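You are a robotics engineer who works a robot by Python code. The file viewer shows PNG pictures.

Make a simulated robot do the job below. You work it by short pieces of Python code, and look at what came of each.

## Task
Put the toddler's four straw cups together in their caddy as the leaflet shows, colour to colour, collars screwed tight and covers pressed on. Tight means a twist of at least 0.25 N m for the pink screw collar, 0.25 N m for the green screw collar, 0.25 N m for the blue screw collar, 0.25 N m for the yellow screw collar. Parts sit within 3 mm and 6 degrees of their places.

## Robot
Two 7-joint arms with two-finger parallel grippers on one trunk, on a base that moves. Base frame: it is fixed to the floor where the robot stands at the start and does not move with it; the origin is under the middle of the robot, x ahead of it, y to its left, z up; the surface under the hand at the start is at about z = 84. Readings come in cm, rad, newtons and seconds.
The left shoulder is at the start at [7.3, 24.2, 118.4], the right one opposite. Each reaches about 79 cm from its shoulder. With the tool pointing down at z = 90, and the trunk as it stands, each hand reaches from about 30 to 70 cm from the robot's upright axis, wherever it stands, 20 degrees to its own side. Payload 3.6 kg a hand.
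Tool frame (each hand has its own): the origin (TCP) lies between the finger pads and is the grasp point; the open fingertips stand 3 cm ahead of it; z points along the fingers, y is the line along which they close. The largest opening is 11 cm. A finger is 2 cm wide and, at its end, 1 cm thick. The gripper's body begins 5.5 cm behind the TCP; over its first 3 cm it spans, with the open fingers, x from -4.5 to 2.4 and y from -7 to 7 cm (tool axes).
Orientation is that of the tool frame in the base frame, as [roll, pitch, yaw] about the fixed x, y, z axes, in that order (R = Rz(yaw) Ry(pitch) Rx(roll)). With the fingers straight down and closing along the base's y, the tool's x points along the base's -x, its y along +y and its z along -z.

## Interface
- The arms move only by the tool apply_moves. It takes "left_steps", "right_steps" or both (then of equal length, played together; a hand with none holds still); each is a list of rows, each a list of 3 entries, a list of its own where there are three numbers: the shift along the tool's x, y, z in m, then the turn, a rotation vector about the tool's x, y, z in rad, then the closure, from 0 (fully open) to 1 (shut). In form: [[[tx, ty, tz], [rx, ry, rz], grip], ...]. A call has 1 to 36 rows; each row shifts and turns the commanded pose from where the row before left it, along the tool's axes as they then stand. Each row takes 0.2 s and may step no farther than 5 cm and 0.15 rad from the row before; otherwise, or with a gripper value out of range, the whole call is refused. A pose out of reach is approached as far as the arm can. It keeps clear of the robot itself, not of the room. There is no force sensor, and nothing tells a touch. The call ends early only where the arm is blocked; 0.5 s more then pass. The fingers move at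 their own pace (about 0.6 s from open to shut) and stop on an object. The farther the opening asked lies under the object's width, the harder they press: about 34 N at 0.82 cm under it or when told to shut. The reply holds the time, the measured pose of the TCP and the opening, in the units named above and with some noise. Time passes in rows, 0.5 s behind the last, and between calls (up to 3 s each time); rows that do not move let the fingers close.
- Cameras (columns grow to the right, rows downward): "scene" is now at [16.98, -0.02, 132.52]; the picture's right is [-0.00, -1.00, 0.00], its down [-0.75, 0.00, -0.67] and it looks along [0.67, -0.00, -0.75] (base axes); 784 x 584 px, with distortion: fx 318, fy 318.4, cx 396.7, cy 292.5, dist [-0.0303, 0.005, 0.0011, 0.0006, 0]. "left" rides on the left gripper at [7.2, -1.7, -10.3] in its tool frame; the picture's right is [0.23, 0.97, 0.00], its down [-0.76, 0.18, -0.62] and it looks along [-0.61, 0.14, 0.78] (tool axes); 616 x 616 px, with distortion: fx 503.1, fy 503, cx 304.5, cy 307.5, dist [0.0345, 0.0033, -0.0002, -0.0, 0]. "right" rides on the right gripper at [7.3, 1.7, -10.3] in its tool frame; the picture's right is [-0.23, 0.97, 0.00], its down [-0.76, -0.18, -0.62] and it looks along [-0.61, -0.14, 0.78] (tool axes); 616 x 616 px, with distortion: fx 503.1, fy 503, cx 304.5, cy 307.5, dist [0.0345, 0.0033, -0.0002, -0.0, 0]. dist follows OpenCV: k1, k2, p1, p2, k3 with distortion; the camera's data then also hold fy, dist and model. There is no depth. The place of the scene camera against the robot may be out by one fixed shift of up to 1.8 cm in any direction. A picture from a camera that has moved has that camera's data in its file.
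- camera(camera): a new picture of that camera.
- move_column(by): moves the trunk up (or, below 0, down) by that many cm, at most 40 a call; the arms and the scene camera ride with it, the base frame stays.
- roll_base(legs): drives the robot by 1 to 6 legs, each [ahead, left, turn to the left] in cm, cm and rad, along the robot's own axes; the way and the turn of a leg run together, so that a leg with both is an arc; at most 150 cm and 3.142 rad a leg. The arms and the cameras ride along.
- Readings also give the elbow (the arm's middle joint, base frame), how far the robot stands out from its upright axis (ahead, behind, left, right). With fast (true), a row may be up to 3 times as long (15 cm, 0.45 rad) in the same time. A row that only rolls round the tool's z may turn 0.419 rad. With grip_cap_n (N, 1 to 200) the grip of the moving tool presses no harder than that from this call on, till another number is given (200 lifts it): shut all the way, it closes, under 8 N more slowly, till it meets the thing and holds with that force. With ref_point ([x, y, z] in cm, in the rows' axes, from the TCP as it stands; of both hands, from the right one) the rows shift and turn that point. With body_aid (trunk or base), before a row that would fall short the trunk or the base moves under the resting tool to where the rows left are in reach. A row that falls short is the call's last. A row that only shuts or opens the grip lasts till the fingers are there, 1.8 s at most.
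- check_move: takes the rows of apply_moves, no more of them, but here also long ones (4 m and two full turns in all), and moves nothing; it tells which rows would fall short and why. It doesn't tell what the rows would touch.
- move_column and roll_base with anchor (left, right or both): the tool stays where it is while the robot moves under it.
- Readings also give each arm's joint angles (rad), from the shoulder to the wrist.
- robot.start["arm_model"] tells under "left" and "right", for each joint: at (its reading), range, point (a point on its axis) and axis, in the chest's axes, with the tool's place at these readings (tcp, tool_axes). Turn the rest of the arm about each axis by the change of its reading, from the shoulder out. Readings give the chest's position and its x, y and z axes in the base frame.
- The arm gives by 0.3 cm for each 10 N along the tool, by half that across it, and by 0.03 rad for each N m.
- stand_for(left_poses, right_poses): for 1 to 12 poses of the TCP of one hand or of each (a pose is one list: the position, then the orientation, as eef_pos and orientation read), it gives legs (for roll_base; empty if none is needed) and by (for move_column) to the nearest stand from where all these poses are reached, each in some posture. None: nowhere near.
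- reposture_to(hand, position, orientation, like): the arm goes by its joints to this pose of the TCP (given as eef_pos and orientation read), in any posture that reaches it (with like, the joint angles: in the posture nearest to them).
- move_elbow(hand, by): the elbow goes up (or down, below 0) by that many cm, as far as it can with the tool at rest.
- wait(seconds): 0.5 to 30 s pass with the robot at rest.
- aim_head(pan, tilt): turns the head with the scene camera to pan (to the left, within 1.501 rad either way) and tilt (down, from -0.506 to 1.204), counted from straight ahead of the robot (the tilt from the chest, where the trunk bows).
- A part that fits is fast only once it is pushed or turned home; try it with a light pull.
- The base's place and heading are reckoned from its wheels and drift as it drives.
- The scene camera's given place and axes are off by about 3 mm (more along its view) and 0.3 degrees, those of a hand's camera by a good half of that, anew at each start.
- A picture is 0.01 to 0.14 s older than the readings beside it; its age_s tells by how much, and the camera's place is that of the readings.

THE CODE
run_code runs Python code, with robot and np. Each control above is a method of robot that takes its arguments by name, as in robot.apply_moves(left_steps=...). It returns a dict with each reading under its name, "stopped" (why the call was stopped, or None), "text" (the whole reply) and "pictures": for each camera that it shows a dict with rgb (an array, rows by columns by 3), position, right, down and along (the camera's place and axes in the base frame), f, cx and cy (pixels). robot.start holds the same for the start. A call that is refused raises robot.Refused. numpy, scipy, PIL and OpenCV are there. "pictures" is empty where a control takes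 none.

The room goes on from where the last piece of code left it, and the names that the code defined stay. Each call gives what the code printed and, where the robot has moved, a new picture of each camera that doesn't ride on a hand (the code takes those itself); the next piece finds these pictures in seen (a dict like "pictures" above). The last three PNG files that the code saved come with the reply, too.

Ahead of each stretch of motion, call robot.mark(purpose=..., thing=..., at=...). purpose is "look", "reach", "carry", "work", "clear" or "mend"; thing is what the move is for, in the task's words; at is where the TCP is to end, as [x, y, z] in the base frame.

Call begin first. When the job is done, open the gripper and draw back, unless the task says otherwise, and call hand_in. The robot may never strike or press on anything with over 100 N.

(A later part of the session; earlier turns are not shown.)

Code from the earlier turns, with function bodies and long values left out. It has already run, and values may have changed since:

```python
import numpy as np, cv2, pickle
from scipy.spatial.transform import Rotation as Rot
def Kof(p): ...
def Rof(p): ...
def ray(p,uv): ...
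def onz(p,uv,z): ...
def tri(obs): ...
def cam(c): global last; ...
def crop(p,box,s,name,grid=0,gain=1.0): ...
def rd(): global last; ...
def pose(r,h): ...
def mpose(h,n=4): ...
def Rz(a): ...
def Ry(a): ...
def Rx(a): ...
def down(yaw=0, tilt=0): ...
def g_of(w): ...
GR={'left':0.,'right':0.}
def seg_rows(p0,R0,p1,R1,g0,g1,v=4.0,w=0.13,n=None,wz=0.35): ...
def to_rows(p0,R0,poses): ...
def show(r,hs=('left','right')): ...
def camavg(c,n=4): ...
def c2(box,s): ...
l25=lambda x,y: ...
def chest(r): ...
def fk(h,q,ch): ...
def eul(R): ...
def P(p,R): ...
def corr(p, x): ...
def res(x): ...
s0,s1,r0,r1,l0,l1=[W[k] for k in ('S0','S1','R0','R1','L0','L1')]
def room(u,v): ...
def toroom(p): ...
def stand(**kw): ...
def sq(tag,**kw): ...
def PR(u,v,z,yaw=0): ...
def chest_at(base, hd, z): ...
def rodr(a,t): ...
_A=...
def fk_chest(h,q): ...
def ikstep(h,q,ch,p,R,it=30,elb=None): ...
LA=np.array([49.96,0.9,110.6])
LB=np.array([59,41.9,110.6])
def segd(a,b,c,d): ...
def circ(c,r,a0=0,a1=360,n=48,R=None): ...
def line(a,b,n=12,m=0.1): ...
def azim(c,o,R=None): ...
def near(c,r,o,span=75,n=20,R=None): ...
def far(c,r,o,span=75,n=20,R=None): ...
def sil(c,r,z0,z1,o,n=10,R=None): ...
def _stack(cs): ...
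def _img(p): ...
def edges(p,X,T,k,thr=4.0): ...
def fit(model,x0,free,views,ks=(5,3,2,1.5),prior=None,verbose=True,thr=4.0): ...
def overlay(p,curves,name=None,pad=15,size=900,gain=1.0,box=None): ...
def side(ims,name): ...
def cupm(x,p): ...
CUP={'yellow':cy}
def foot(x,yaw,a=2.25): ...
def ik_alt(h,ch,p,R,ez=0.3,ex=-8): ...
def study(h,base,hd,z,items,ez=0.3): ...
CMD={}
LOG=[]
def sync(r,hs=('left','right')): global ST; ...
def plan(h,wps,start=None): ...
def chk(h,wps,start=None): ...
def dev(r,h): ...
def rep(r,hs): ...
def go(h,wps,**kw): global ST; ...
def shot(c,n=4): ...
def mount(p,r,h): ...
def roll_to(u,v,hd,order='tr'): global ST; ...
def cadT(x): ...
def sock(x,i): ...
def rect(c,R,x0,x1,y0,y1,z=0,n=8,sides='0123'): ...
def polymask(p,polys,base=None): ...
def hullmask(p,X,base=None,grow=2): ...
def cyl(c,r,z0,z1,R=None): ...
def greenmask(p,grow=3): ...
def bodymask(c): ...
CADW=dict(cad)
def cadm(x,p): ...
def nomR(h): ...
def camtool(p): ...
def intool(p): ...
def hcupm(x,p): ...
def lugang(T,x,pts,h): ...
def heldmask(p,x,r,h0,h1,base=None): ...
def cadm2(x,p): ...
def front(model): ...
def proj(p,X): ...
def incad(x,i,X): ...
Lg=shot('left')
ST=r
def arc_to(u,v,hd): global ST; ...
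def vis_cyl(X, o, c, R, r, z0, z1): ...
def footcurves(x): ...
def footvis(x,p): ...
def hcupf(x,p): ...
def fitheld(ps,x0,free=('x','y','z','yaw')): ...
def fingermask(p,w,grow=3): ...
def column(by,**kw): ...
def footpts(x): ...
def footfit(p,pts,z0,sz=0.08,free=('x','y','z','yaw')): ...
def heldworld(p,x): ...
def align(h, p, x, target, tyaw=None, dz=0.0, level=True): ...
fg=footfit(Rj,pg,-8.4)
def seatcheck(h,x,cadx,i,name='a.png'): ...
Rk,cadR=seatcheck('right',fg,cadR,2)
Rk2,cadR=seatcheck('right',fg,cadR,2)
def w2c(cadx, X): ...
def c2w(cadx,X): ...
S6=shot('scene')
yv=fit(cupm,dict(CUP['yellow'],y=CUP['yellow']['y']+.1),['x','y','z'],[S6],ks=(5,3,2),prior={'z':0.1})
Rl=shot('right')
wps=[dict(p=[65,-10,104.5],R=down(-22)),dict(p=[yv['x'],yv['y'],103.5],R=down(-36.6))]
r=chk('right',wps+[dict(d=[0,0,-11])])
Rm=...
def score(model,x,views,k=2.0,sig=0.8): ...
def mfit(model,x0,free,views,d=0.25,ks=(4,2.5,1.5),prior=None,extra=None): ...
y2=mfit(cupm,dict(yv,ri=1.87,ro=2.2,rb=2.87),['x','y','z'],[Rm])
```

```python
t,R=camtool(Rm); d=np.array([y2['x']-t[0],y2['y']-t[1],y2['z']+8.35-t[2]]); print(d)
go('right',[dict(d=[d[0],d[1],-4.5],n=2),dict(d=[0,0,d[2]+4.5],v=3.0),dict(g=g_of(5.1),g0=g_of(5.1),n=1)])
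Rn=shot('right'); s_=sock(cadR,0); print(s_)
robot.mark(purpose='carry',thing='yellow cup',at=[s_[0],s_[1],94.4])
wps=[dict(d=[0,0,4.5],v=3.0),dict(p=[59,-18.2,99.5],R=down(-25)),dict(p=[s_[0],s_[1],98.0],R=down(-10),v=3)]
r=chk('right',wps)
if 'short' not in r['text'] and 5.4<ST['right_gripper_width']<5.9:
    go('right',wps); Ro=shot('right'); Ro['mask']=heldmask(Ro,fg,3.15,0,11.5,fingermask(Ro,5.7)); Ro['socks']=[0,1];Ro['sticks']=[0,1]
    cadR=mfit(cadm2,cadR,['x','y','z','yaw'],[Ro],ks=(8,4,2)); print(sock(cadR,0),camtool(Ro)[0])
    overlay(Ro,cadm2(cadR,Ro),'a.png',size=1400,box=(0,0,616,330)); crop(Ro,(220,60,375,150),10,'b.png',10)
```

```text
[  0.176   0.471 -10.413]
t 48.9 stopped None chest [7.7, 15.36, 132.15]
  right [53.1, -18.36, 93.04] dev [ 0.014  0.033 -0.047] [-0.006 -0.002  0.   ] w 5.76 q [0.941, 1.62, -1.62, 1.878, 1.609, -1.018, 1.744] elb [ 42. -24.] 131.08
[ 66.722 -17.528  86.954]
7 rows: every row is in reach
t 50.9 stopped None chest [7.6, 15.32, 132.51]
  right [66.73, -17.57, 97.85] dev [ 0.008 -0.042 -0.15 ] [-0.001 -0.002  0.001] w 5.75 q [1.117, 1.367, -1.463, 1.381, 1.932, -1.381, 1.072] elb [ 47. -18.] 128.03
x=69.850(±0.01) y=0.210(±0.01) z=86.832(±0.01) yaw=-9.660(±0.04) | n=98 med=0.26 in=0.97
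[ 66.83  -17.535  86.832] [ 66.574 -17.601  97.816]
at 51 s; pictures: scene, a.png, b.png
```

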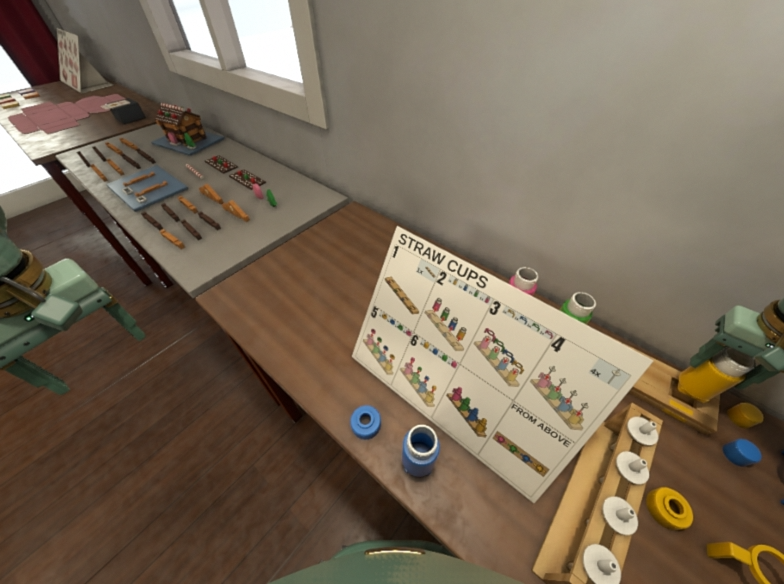

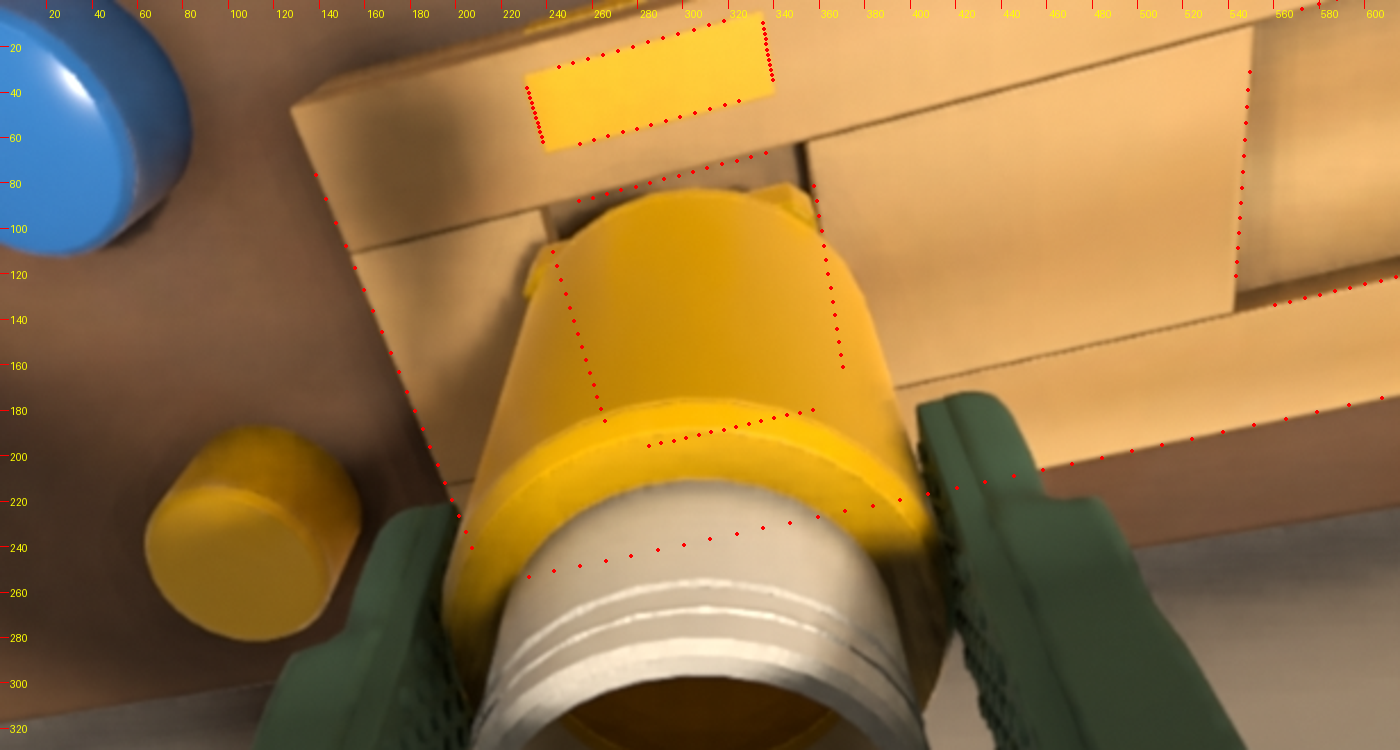

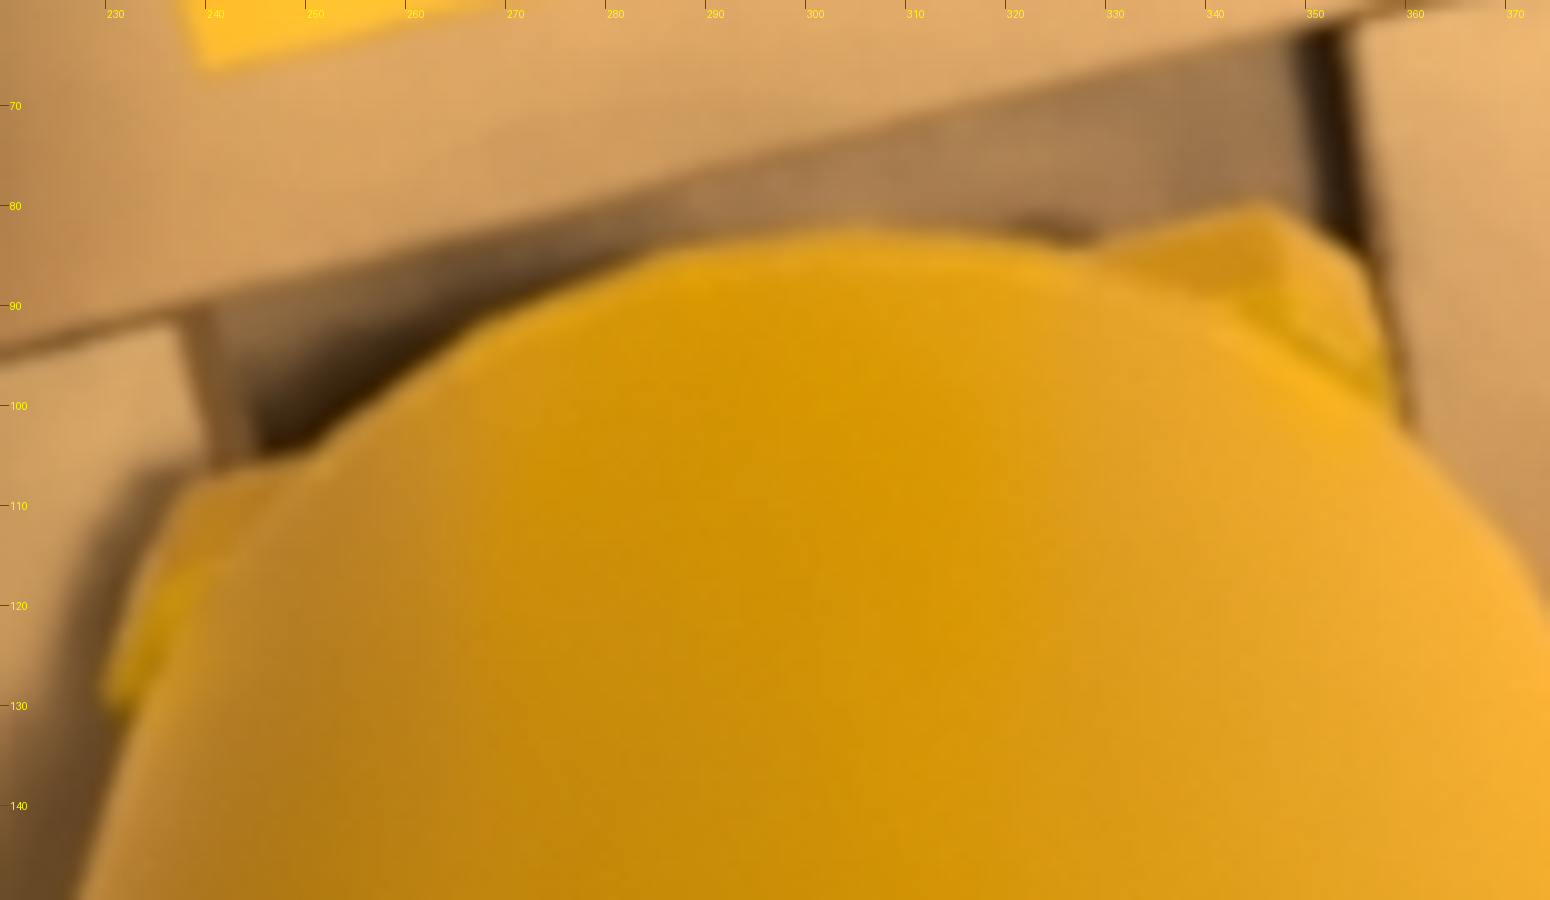

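```python
py=dict(nl=(238,107.5),nr=(346,79.3),sr=(356,85.5),NL=(235.5,116.5),SL=(229.3,128.5),NR=(347.8,87.5),SR=(357.7,94))
print(camtool(Rn)[0]); footfit(Ro,py,-8.45,1); fy=footfit(Ro,py,-8.45)
wp=align('right',Ro,fy,sock(cadR,0),cadR['yaw'],0.35)
go('right',[dict(wp,n=3),dict(d=[0,0,-1.45],n=4)])
Rp,cadR=seatcheck('right',fy,cadR,0)
```

```text
[ 53.009 -18.531  92.856]
{'af': 2.315, 'ac': 2.0, 'hl': 1.03, 'x': 0.031, 'y': 0.062, 'z': -8.623, 'yaw': 0.993} [ 0.2  0.2 -0.4 -0.3  0.   0.4 -0.4  0.4  0.3 -0.6 -0.3 -0.4  0.6  0.3 -0.1]
{'af': 2.315, 'ac': 2.0, 'hl': 1.03, 'x': 0.015, 'y': 0.066, 'z': -8.564, 'yaw': 0.992} [-0.   0.3 -0.2 -0.4  0.2  0.4 -0.6  0.4  0.1 -0.5 -0.2 -0.4  0.8  0.3 -0.7]
error [ 0.18   0.023 -2.42 ] dyaw -0.72
t 52.5 stopped None chest [7.48, 15.26, 132.56]
  right [66.89, -17.42, 94.76] dev [-0.012  0.085  0.28 ] [-0.004 -0.005  0.004] w 5.75 q [1.058, 1.309, -1.473, 1.302, 1.906, -1.292, 1.025] elb [ 47. -17.] 126.83
x=70.030(±0.02) y=0.291(±0.01) z=86.838(±0.01) yaw=-9.516(±0.06) | n=74 med=0.40 in=0.99
foot in socket frame [-0.064 -0.    -0.753] yaw -0.04206920885708243
at 53 s; pictures: scene, a.png
```

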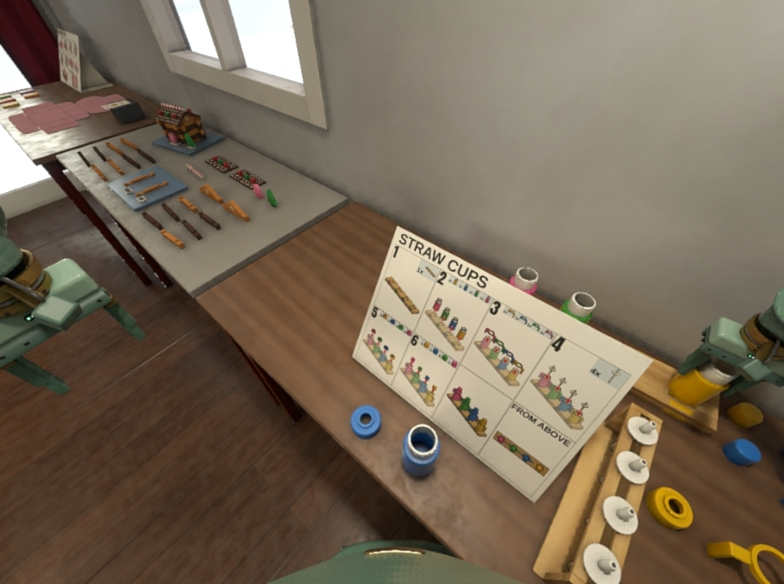

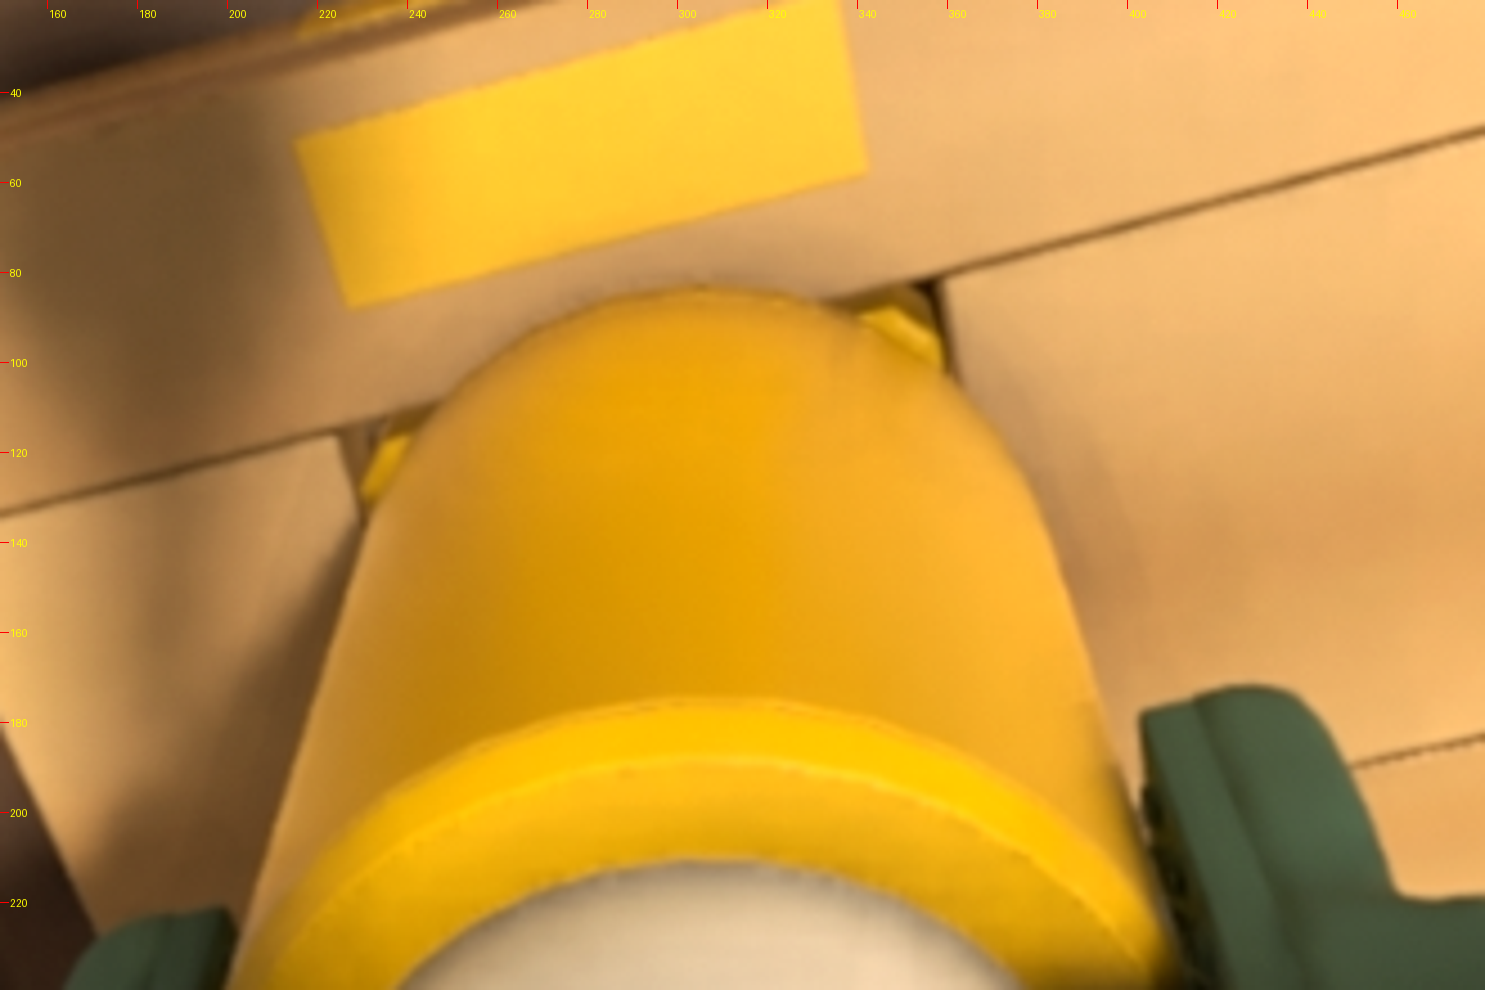

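```python
PLACED=[3,2,0]
S7=shot('scene'); bv=mfit(cupm,dict(CUP['blue'],y=CUP['blue']['y']+.1),['x','y','z'],[S7],prior={'z':0.15})
def RP(u,v,z): return np.array([*room(u,v),z])
def track(h,wps,ez=None,every=2,start=None,q=None):
    p0,R0,poses=plan(h,wps,start); q=np.array(ST[h+'_joint angles']) if q is None else q; ch=chest(ST)
    for i,(p,R,g) in enumerate(poses):
        q,ep,er,pts=ikstep(h,q,ch,p,R,15)
        if i%every==0 or i==len(poses)-1: print(i,np.round(toroom(p),1),round(p[2],1),f'err {ep:.1f} {er:.2f}','q',np.round(q,2),'elb',np.round(toroom(pts[3])),round(pts[3][2]),'leaf %.1f'%segd(pts[3],pts[5],LA,LB))
    return q
B=np.array([bv['x'],bv['y'],0])
wpsB=[dict(d=[0,0,9]),dict(p=RP(57,10,117),R=down(30)),dict(p=RP(42,26,117),R=down(75)),dict(p=B+[0,0,104],R=down(111))]
chk('right',wpsB+[dict(d=[0,0,-11.3])]); q=track('right',wpsB+[dict(d=[0,0,-11.3])])
back=[dict(d=[0,0,10]),dict(p=RP(36,29,122),R=down(90)),dict(p=RP(50,21,123),R=down(50)),dict(p=RP(67,9,110),R=down(-10)),dict(p=RP(68.5,8.5,95))]
chk('right',wpsB+[dict(d=[0,0,-11.3])]+back)
```

```text
x=32.525(±0.04) y=23.775(±0.01) z=84.164(±0.12) | n=156 med=0.09 in=1.00
25 rows: every row is in reach
0 [69.1 -3.1] 97.5 err 0.0 0.00 q [ 1.1   1.34 -1.46  1.35  1.94 -1.38  1.07] elb [ 47. -18.] 128 leaf 25.0
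2 [69.1 -3.1] 103.5 err 0.0 0.00 q [ 1.21  1.41 -1.41  1.44  2.   -1.57  1.16] elb [ 46. -19.] 130 leaf 27.2
4 [65.1  1.3] 108.0 err 0.0 0.00 q [ 1.29  1.45 -1.38  1.69  2.05 -1.73  1.21] elb [ 46. -20.] 131 leaf 25.2
6 [61.   5.6] 112.5 err 0.0 0.00 q [ 1.38  1.42 -1.33  1.87  2.16 -1.92  1.26] elb [ 46. -19.] 131 leaf 24.9
8 [57. 10.] 117.0 err 0.0 0.00 q [ 1.48  1.34 -1.3   1.99  2.33 -2.12  1.34] elb [ 48. -17.] 132 leaf 26.3
10 [52.7 14.6] 117.0 err 0.0 0.00 q [ 1.5   1.22 -1.3   2.09  2.34 -2.13  1.34] elb [ 50. -14.] 132 leaf 24.8
12 [48.4 19.1] 117.0 err 0.0 0.00 q [ 1.51  1.06 -1.31  2.14  2.36 -2.15  1.34] elb [51. -9.] 131 leaf 23.8
14 [44.1 23.7] 117.0 err 0.0 0.00 q [ 1.52  0.88 -1.33  2.15  2.36 -2.17  1.31] elb [52. -4.] 131 leaf 22.8
16 [39.5 26.7] 114.8 err 0.0 0.00 q [ 1.46  0.73 -1.34  2.18  2.29 -2.16  1.26] elb [52.  1.] 129 leaf 20.1
18 [34.4 28. ] 110.5 err 0.0 0.00 q [ 1.34  0.59 -1.38  2.23  2.15 -2.16  1.21] elb [51.  5.] 125 leaf 15.6
20 [29.3 29.4] 106.2 err 0.0 0.00 q [ 1.21  0.45 -1.44  2.22  2.   -2.18  1.13] elb [49.  8.] 121 leaf 10.8
22 [26.8 30.1] 100.2 err 0.0 0.00 q [ 1.02  0.38 -1.47  2.14  1.78 -2.17  1.  ] elb [46.  9.] 116 leaf 6.4
24 [26.8 30.1] 92.7 err 0.0 0.00 q [ 0.8   0.38 -1.46  1.99  1.49 -2.06  0.77] elb [43.  6.] 111 leaf 7.9
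Traceback (most recent call last):
  File "code47", line 15, in <module>
    chk('right',wpsB+[dict(d=[0,0,-11.3])]+back)
    ~~~^^^^^^^^^^^^^^^^^^^^^^^^^^^^^^^^^^^^^^^^^
  File "code19", line 18, in chk
    r=robot.check_move(**{h+'_steps':rows}); print(len(rows),'rows:',r['text']); return r
Refused: the rows must be a list of 1 to 36 entries
at 53 s; pictures: scene
```

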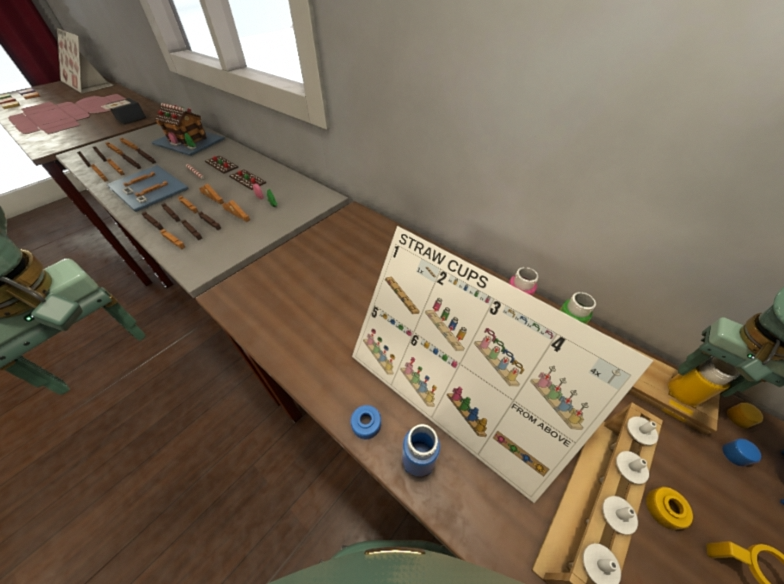

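```python
prev={}
for h,cmd,r in LOG:
    if h in prev:
        c0,r0=prev[h]
        if np.allclose(r0['robot x, y, heading'],r['robot x, y, heading'],atol=.02) and abs(r0['chest position'][2]-r['chest position'][2])<1 and np.linalg.norm(cmd[0]-c0[0])>4:
            q=np.array(r0[h+'_joint angles']); ch=chest(r)
            for p,R,g in seg_rows(c0[0],c0[1],cmd[0],cmd[1],0,0,v=2): q,ep,er,pts=ikstep(h,q,ch,p,R,10)
            print(h,np.round(c0[0]),'->',np.round(cmd[0]),'pred',np.round(pts[3],1),'real',r[h+'_elbow'],'dq',np.round(np.array(r[h+'_joint angles'])-q,2))
    prev[h]=(cmd,r)
```

```text
left [ 29.   9. 103.] -> [29.  9. 93.] pred [ 27.9  34.4 124.9] real [28.12, 34.55, 125.19] dq [ 0.02 -0.   -0.01  0.01  0.01  0.    0.01]
left [29.  9. 93.] -> [ 38.  30. 125.] pred [ 18.3  51.2 143.9] real [18.12, 51.28, 143.62] dq [-0.02  0.01  0.03  0.01 -0.01  0.02 -0.01]
left [73. 17. 94.] -> [ 61.  19. 120.] pred [ 56.2  47.5 140.8] real [56.22, 47.67, 140.8] dq [ 0.04  0.   -0.04  0.    0.    0.01 -0.  ]
right [ 32. -13.  93.] -> [ 26. -22. 124.] pred [ -0.5 -32.3 144.6] real [-0.7, -32.33, 145.12] dq [ 0.03 -0.   -0.03  0.01  0.    0.03 -0.01]
right [71.  6. 94.] -> [ 71.   6. 103.] pred [ 50.1 -13.6 125.6] real [49.7, -13.69, 125.1] dq [-0.01  0.    0.01  0.01 -0.01  0.    0.01]
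right [ 71.   6. 103.] -> [ 53. -19. 104.] pred [ 31.8 -34.4 134.8] real [31.79, -34.06, 134.93] dq [-0.01 -0.    0.   -0.01 -0.01  0.02 -0.01]
right [ 53. -19. 104.] -> [ 53. -18.  93.] pred [ 36.2 -32.3 131.1] real [36.24, -32.11, 131.08] dq [-0.04 -0.    0.03  0.   -0.01  0.    0.01]
right [ 53. -18.  93.] -> [ 67. -18.  98.] pred [ 42.  -27.6 128.2] real [41.88, -27.75, 128.03] dq [ 0.    0.01 -0.    0.01 -0.01  0.01  0.01]
at 53 s; pictures: none, as the robot has not moved
```

```python
print('brace foot',toroom(onz(Lg,(453,78),84.6)),'base corner',toroom(onz(Lg,(510.5,142),84.5)),'brace edge',toroom(onz(Lg,(530,79.5),100)),toroom(onz(Lg,(530,79.5),95)),toroom(onz(Lg,(530,79.5),105)))
print('R1 brace',toroom(onz(r1,(526,113),84.6)))
from scipy.spatial import cKDTree
def grid(a,b_,c,n=40,m=40):
    s,t=np.meshgrid(np.linspace(0,1,n),np.linspace(0,1,m)); return np.array(a)+s.reshape(-1,1)*(np.array(b_)-a)+t.reshape(-1,1)*(np.array(c)-a)
def tri3(a,b_,c,n=30):
    G=[(s,t) for s in np.linspace(0,1,n) for t in np.linspace(0,1,n) if s+t<=1]; G=np.array(G); return np.array(a)+G[:,:1]*(np.array(b_)-a)+G[:,1:]*(np.array(c)-a)
def cylpts(c,r,z0,z1): return np.vstack([circ([c[0],c[1],z],r,n=24)[0] for z in np.arange(z0,z1+.01,max((z1-z0)/max(1,round((z1-z0)/.7)),.1))]+[circ([c[0],c[1],z1],r/2,n=10)[0]])
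OB={}
def build_obs():
    OB['leaf']=np.vstack([grid(RP(34.4,11.3,84.3),RP(48.9,11.3,110.8),RP(34.4,53.5,84.3),50,70)]+[tri3(RP(52,v,84.5),RP(34.7,v,84.5),RP(47,v,106)) for v in (17.7,47)])
    OB['rack']=np.vstack([grid(RP(24.2,1.5,94.2),RP(54.6,1.5,94.2),RP(24.2,6.7,94.2),40,8)])
    for i,u in enumerate((29.1,36.1,43.3,50.0)): OB['straw%d'%(i+1)]=np.vstack([cylpts(room(u,4.1),.6,94.5,97.8),cylpts(room(u,4.1),2.3,94.2,94.5)])
build_obs()
CUPTOP={0:97.4,2:97.4,3:97.4}
def cupobs():
    for i in range(4):
        OB.pop('cup%d'%i,None)
        if i in CUPTOP:
            c=sock(CADW,i); OB['cup%d'%i]=np.vstack([cylpts(c,2.9,87,min(CUPTOP[i],97.6))]+([cylpts(c,2.0,97.6,CUPTOP[i])] if CUPTOP[i]>98 else []))
cupobs()
def boxd(X,lo,hi): return np.linalg.norm(np.maximum(np.maximum(np.array(lo)-X,X-np.array(hi)),0),axis=1)
def capd(X,a,b_,r):
    t=np.clip((X-a)@(b_-a)/((b_-a)@(b_-a)+1e-9),0,1)[:,None]; return np.linalg.norm(X-(a+(b_-a)*t),axis=1)-r
def clear(h,p,R,pts,w,held=None,skip=()):
    out={}; sg=-1 if h=='left' else 1
    for n,X in OB.items():
        if n in skip: continue
        Xl=(X-p)@R; Xa=Xl.copy(); Xa[:,1]=np.abs(Xa[:,1])
        d=dict(upper=capd(X,pts[1],pts[3],5.5).min(),elbow=capd(X,pts[3],pts[3],6.7).min(),fore=capd(X,pts[3],pts[5],4.6).min(),wrist=capd(X,pts[5],pts[5]+R[:,2]*7,5.8).min(),
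          body=boxd(Xl,[-4.5,-7,-12],[2.6,7,-5.5]).min(),cam=capd(Xl,np.array([7.9,1.9*sg,-11.2]),np.array([3,1*sg,-14]),2.6).min(),
          fing=min(boxd(Xa,[-1,w/2,-5.5],[1,w/2+1,3]).min(),boxd(Xa,[-1,w/2,-5.5],[1,w/2+1.7,.7]).min()))
        if held is not None: d['held']=np.maximum(np.hypot(Xl[:,0],Xl[:,1])-held[0],np.maximum(Xl[:,2]-held[2],held[1]-Xl[:,2])).min()
        k=min(d,key=d.get); out[n]=(d[k],k)
    P_=np.array([pts[3],pts[5],p+R@[7.9,1.9*sg,-11.2]]+[p+R@[a,b_,-7] for a in (-4.5,2.6) for b_ in (-7.3,7.3)]); rr=np.array([6.7,5.8,2.6,0,0,0,0]); uv=np.array([toroom(x) for x in P_])
    out['backwall']=((79.8-uv[:,0]-rr).min(),''); out['rightwall']=((uv[:,1]+43.6-rr).min(),'')
    return out
def elbow_by(h,q,ch,by):
    p,R,pts,_=fk(h,q,ch); z=pts[3][2]+by
    for k in range(200):
        pp,RR,pts,axs=fk(h,q,ch); J=np.r_[np.cross(axs,pp-pts).T/30,axs.T]; n=np.linalg.svd(J)[2][-1]
        dz=(np.cross(axs[:3],pts[3]-pts[:3])[:,2]*n[:3]).sum()
        if abs(z-pts[3][2])<.1 or abs(dz)<1: break
        q,_,_,_=ikstep(h,q+n*np.clip((z-pts[3][2])/dz,-.05,.05),ch,p,R,5)
    return q
def sim(h,wps,start=None,q=None,ch=None,held=None,skip=(),w=None,verbose=True):
    q=np.array(ST[h+'_joint angles']) if q is None else q; ch=chest(ST) if ch is None else ch; p,R=CMD[h] if start is None else start
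    rg=_A[h][3]; w=11*(1-GR[h]) if w is None else w
    for wp in wps:
        if 'elbow' in wp: q=elbow_by(h,q,ch,wp['elbow']); print('  elbow ->',np.round(fk(h,q,ch)[2][3][2],1)); continue
        if 'held' in wp: held=wp['held']
        if 'skip' in wp: skip=wp['skip']
        p1=np.array(wp.get('p',p),float)+np.array(wp.get('d',[0,0,0]),float); R1=wp.get('R',R); w1=11*(1-wp['g']) if 'g' in wp else w
        worst={}; me=0; mj=9; m6=9
        for pp,RR,ww in seg_rows(p,R,p1,R1,w,w1,v=1.5,w=.1):
            q,ep,er,pts=ikstep(h,q,ch,pp,RR,10); me=max(me,ep+er*10); mj=min(mj,(q-rg[:,0]).min(),(rg[:,1]-q).min()); m6=min(m6,abs(q[5]))
            for n,v in clear(h,pp,RR,pts,ww,held,skip).items():
                if n not in worst or v[0]<worst[n][0]: worst[n]=v
        p,R,w=p1,R1,w1
        if verbose: print(np.round(toroom(p),1),round(p[2],1),f'err {me:.1f} lim {mj:.2f} q6min {m6:.2f} q',np.round(q,2),'elb',np.round(toroom(pts[3])),round(pts[3][2]),' '.join(f'{n}:{v[1]}={v[0]:.1f}' for n,v in sorted(worst.items(),key=lambda a:a[1][0])[:3] if v[0]<6))
    return q,(p,R)
wpsB=[dict(d=[0,0,9],g=g_of(8.2),skip=('cup0',)),dict(p=RP(58,9,117),R=down(30),skip=()),dict(p=RP(42,26,117),R=down(75)),dict(elbow=8),dict(p=B+[0,0,104],R=down(111)),dict(d=[0,0,-11.3])]
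back=[dict(d=[0,0,10],held=(3,-3,8.6),g=g_of(5.7)),dict(p=RP(35,29,122),R=down(90)),dict(p=RP(52,20,123),R=down(45)),dict(p=RP(67,9,110),R=down(-10)),dict(p=RP(68.5,8.5,95))]
sim('right',wpsB+back);
```

```text
brace foot [52.307 44.42 ] base corner [53.459 52.778] brace edge [49.059 42.35 ] [49.001 44.826] [49.117 39.874]
R1 brace [51.753 19.483]
[69.1 -3.1] 103.5 err 0.0 lim 0.86 q6min 1.33 q [ 1.21  1.41 -1.41  1.44  2.   -1.57  1.16] elb [ 46. -19.] 130 backwall:=4.9
[58.  9.] 117.0 err 0.0 lim 0.54 q6min 1.60 q [ 1.48  1.36 -1.29  1.96  2.32 -2.11  1.29] elb [ 48. -18.] 132 cup0:fing=4.0 backwall:=5.7 leaf:fing=5.9
[42. 26.] 117.0 err 0.0 lim 0.36 q6min 2.12 q [ 1.53  0.78 -1.34  2.14  2.36 -2.17  1.29] elb [52. -1.] 131 leaf:fing=3.2
  elbow -> 138.9
[26.8 30.1] 104.0 err 0.0 lim 0.29 q6min 1.64 q [ 1.55  0.34 -1.85  2.19  1.83 -1.64  0.93] elb [49. 13.] 129 leaf:fing=3.7
[26.8 30.1] 92.7 err 0.0 lim 0.34 q6min 1.54 q [ 1.27  0.32 -1.95  1.99  1.5  -1.54  0.81] elb [47. 12.] 121 leaf:elbow=3.6
[26.8 30.1] 102.7 err 0.0 lim 0.34 q6min 1.56 q [ 1.51  0.33 -1.86  2.17  1.79 -1.63  0.92] elb [49. 13.] 128 leaf:elbow=4.5
[35. 29.] 122.0 err 0.0 lim 0.29 q6min 1.64 q [ 2.02  0.58 -1.7   2.14  2.45 -1.78  0.99] elb [50.  4.] 143 
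[52. 20.] 123.0 err 0.0 lim 0.37 q6min 1.79 q [ 2.14  1.01 -1.9   1.96  2.48 -1.92  1.23] elb [50. -9.] 141 leaf:held=3.1
[67.  9.] 110.0 err 0.0 lim 0.41 q6min 1.62 q [ 1.89  1.2  -2.05  1.55  2.16 -1.62  1.46] elb [ 50. -13.] 135 leaf:held=2.0 cup2:held=5.1
[68.5  8.5] 95.0 err 0.0 lim 0.50 q6min 1.17 q [ 1.52  1.04 -2.06  1.28  2.02 -1.17  1.19] elb [51. -9.] 129 cup0:body=3.7 cup2:body=3.8 backwall:=5.5
at 53 s; pictures: none, as the robot has not moved
```

```python
def build_leaf():
    OB['leaf']=np.vstack([grid(RP(34.4,11.3,84.3),RP(48.9,11.3,110.8),RP(34.4,53.5,84.3),50,70)]+[tri3(RP(52.4,v,84.5),RP(34.7,v,84.5),RP(46,v,105.5)) for v in (20.0,44.5)])
build_leaf()
def elbow(h,by):
    global ST
    r=robot.move_elbow(hand=h,by=by); ST=r; rep(r,(h,)); return r
robot.mark(purpose='clear',thing='yellow cup',at=[66.9,-17.4,103.5])
go('right',[dict(d=[0,0,0.4],g=g_of(8.2),g0=g_of(8.2),n=2),dict(d=[0,0,8.5])])
Rq=shot('right')
robot.mark(purpose='reach',thing='blue cup',at=[B[0],B[1],92.7])
go('right',[dict(p=RP(58,9,117),R=down(30)),dict(p=RP(42,26,118),R=down(75))])
elbow('right',10)
wps=[dict(p=B+[0,0,103.5],R=down(111))]
sim('right',wps+[dict(d=[0,0,-11])]); r=chk('right',wps+[dict(d=[0,0,-11])])
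```

```text
t 54.1 stopped None chest [7.81, 15.29, 132.57]
  right [66.87, -17.41, 103.29] dev [-0.032  0.095 -0.09 ] [-0.004 -0.004 -0.005] w 8.24 q [1.187, 1.424, -1.391, 1.461, 1.99, -1.56, 1.176] elb [ 46. -20.] 129.69
t 57.3 stopped None chest [7.79, 15.26, 132.6]
  right [46.32, 16.84, 117.7] dev [-0.197  0.222 -0.3  ] [-0.006 -0.001  0.001] w 8.24 q [1.583, 0.777, -1.374, 2.138, 2.388, -2.155, 1.293] elb [53.  0.] 132.11
t 58.6 stopped None chest [7.62, 15.27, 132.3]
  right [46.34, 16.85, 117.69] dev [-0.177  0.232 -0.31 ] [-0.006 -0.001  0.001] w 8.24 q [2.07, 0.749, -1.932, 2.14, 2.311, -1.635, 0.976] elb [51. -1.] 142.04
[26.8 30.1] 103.5 err 0.0 lim 0.28 q6min 1.48 q [ 1.66  0.29 -1.96  2.19  1.8  -1.48  0.9 ] elb [49. 14.] 132 leaf:fing=4.3
[26.8 30.1] 92.5 err 0.0 lim 0.34 q6min 1.40 q [ 1.39  0.26 -2.07  1.99  1.5  -1.4   0.83] elb [48. 14.] 124 leaf:fing=4.9
9 rows: every row is in reach
at 59 s; pictures: scene
```

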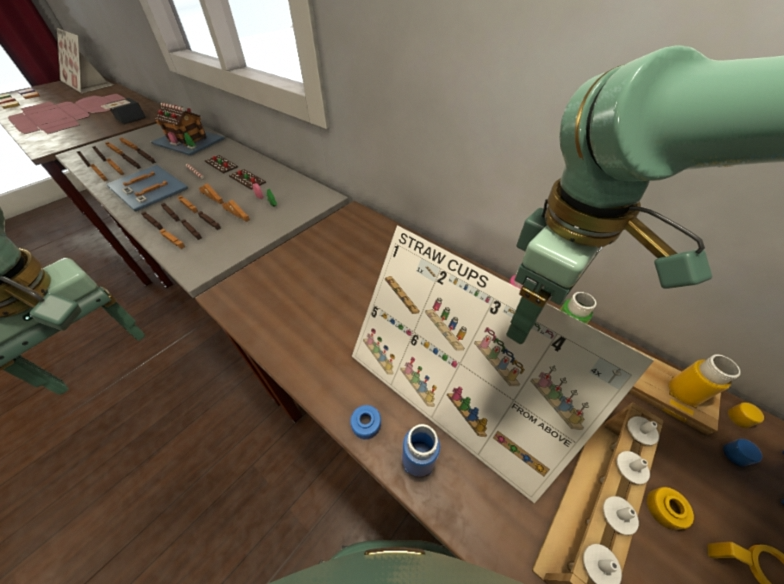

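```python
S8=shot('scene')
go('right',wps); Rr=shot('right'); Rr['mask']=fingermask(Rr,8.2)
b2=mfit(cupm,dict(bv,ri=1.87,ro=2.2,rb=2.87),['x','y','z'],[Rr]); print(camtool(Rr)[0])
overlay(Rr,cupm(b2,Rr),'a.png',size=1200,box=(0,0,616,440))
```

```text
t 60.4 stopped None chest [7.62, 15.24, 132.3]
  right [32.65, 23.87, 103.02] dev [ 0.125  0.095 -0.48 ] [-0.009 -0.003  0.002] w 8.24 q [1.655, 0.283, -1.969, 2.18, 1.798, -1.477, 0.901] elb [49. 14.] 132.04
x=32.797(±0.00) y=23.708(±0.01) z=84.388(±0.02) | n=145 med=0.28 in=0.74
[ 32.557  23.712 102.975]
at 60 s; pictures: scene, a.png
```

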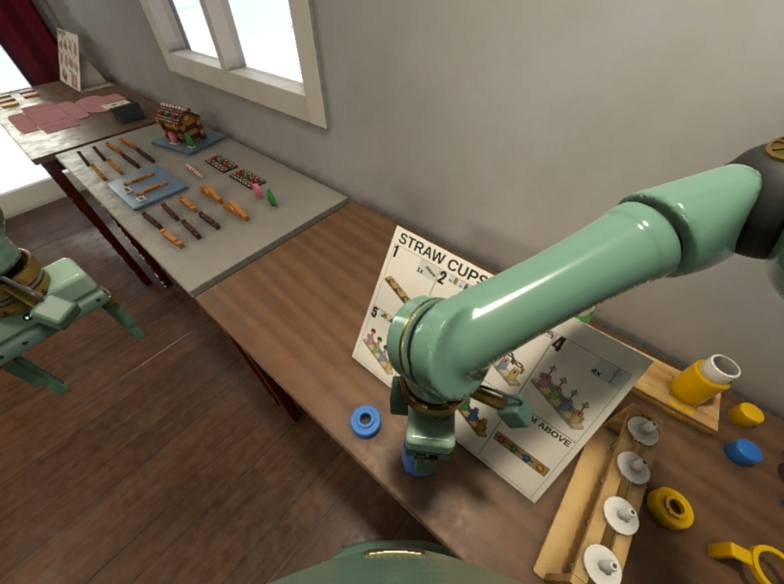

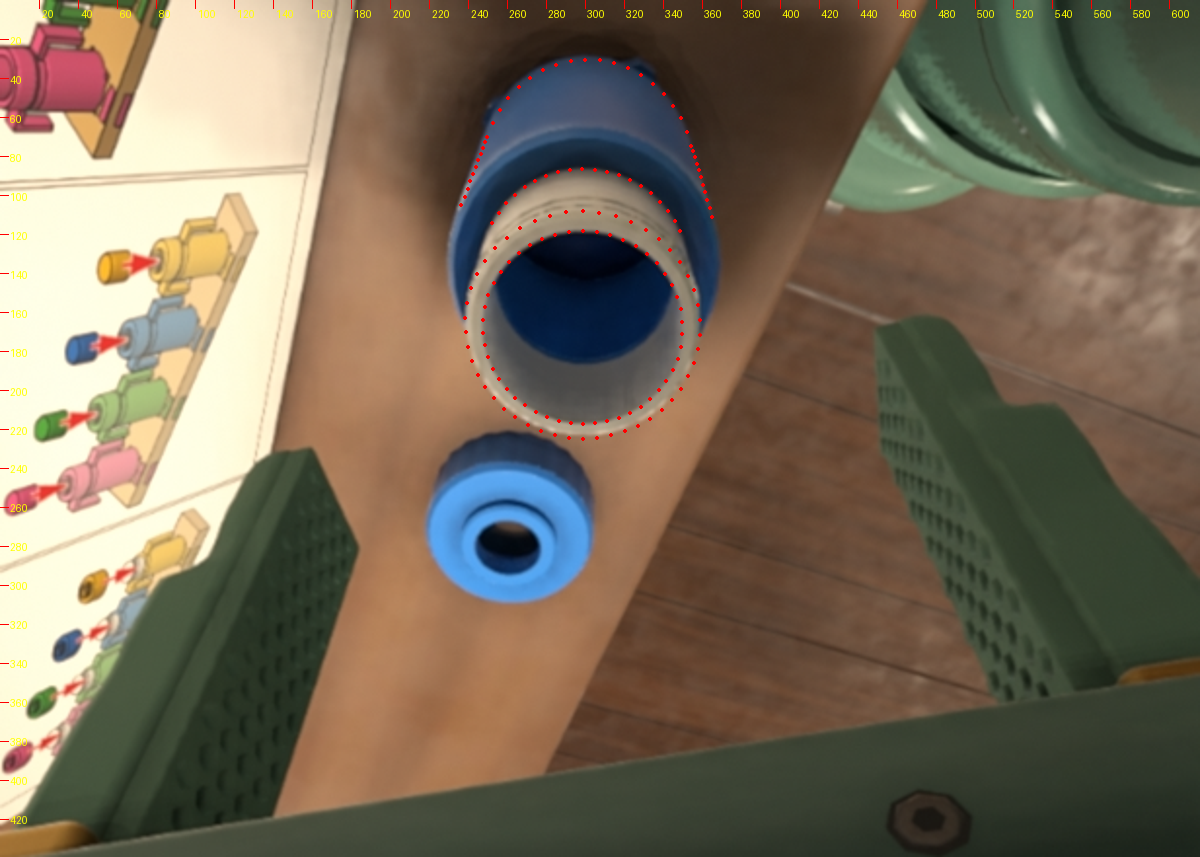

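```python
def soft(h,kp=0.6,kr=0.35):
    dp,dr=dev(ST,h); CMD[h]=(CMD[h][0]+kp*dp,Rot.from_rotvec(kr*dr).as_matrix()@CMD[h][1])
t,R=camtool(Rr); d=np.array([b2['x']-t[0],b2['y']-t[1],b2['z']+8.4-t[2]]); print(d)
CMD['right']=(CMD['right'][0]+[0.08,0,-0.5],Rot.from_rotvec([-.005,-.002,0]).as_matrix()@CMD['right'][1])
go('right',[dict(d=[d[0],d[1],-4.5],R=down(111),n=2),dict(d=[0,0,d[2]+4.5],v=3.0),dict(g=g_of(5.1),g0=g_of(5.1),n=1)])
Rs=shot('right'); s_=sock(cadR,1); print(s_,camtool(Rs)[0])
robot.mark(purpose='carry',thing='blue cup',at=[s_[0],s_[1],94.4])
wps=[dict(d=[0,0,10],v=3.5),dict(p=RP(35,29,123),R=down(90)),dict(p=RP(54,19,124),R=down(45)),dict(p=[s_[0]-1.5,s_[1]+1,110],R=down(-10)),dict(p=[s_[0],s_[1],98.0])]
sim('right',wps,held=(3,-3,8.6),w=5.7); r=chk('right',wps)
if 'short' not in r['text'] and 5.4<ST['right_gripper_width']<5.9:
    go('right',wps); soft('right'); Rt=shot('right'); Rt['mask']=heldmask(Rt,fg,3.15,0,11.5,fingermask(Rt,5.7)); Rt['socks']=[1];Rt['sticks']=[0,1,2]
    for i in (0,2): Rt['mask']=hullmask(Rt,cyl(sock(cadR,i),3,0,10.7),Rt['mask'])
    cadR=mfit(cadm2,cadR,['x','y','z','yaw'],[Rt],ks=(8,4,2)); print(sock(cadR,1),camtool(Rt)[0])
    overlay(Rt,cadm2(cadR,Rt),'a.png',size=1400,box=(0,0,616,330)); crop(Rt,(220,60,375,150),10,'b.png',10,1.3)
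```

```text
[  0.24   -0.004 -10.187]
t 62.6 stopped None chest [7.6, 15.29, 132.3]
  right [32.71, 23.72, 92.97] dev [-0.135 -0.051  0.157] [ 0.002 -0.004  0.003] w 5.75 q [1.408, 0.262, -2.077, 2.004, 1.504, -1.389, 0.836] elb [48. 14.] 124.25
[69.038 -5.626 86.838] [32.73  23.943 92.911]
[27.1 30.1] 102.8 err 0.0 lim 0.34 q6min 1.40 q [ 1.65  0.3  -1.97  2.18  1.78 -1.46  0.88] elb [49. 14.] 132 leaf:held=4.3
[35. 29.] 123.0 err 0.0 lim 0.29 q6min 1.47 q [ 2.17  0.56 -1.81  2.13  2.49 -1.66  0.89] elb [49.  4.] 146 
[54. 19.] 124.0 err 0.0 lim 0.35 q6min 1.67 q [ 2.3   1.   -2.08  1.9   2.52 -1.86  1.1 ] elb [ 49. -10.] 143 leaf:held=4.0
[67.   9.6] 110.0 err 0.0 lim 0.31 q6min 1.53 q [ 2.05  1.15 -2.26  1.55  2.2  -1.53  1.43] elb [ 50. -12.] 137 leaf:held=3.7 cup2:held=4.9
[68.7  9. ] 98.0 err 0.0 lim 0.31 q6min 1.18 q [ 1.71  1.04 -2.25  1.34  2.1  -1.18  1.21] elb [52. -9.] 132 cup2:fing=4.1 cup0:fing=5.0 backwall:=5.3
28 rows: every row is in reach
t 68.7 stopped None chest [7.76, 15.38, 132.25]
  right [68.88, -5.45, 98.18] dev [-0.158  0.176  0.18 ] [-0.001 -0.002  0.003] w 5.16 q [1.635, 1.08, -2.101, 1.361, 2.04, -1.251, 1.255] elb [ 51. -10.] 130.88
x=69.970(±0.01) y=0.214(±0.01) z=87.117(±0.02) yaw=-9.817(±0.05) | n=72 med=0.12 in=0.97
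[68.947 -5.698 87.117] [68.811 -5.582 98.163]
at 69 s; pictures: scene, a.png, b.png
```

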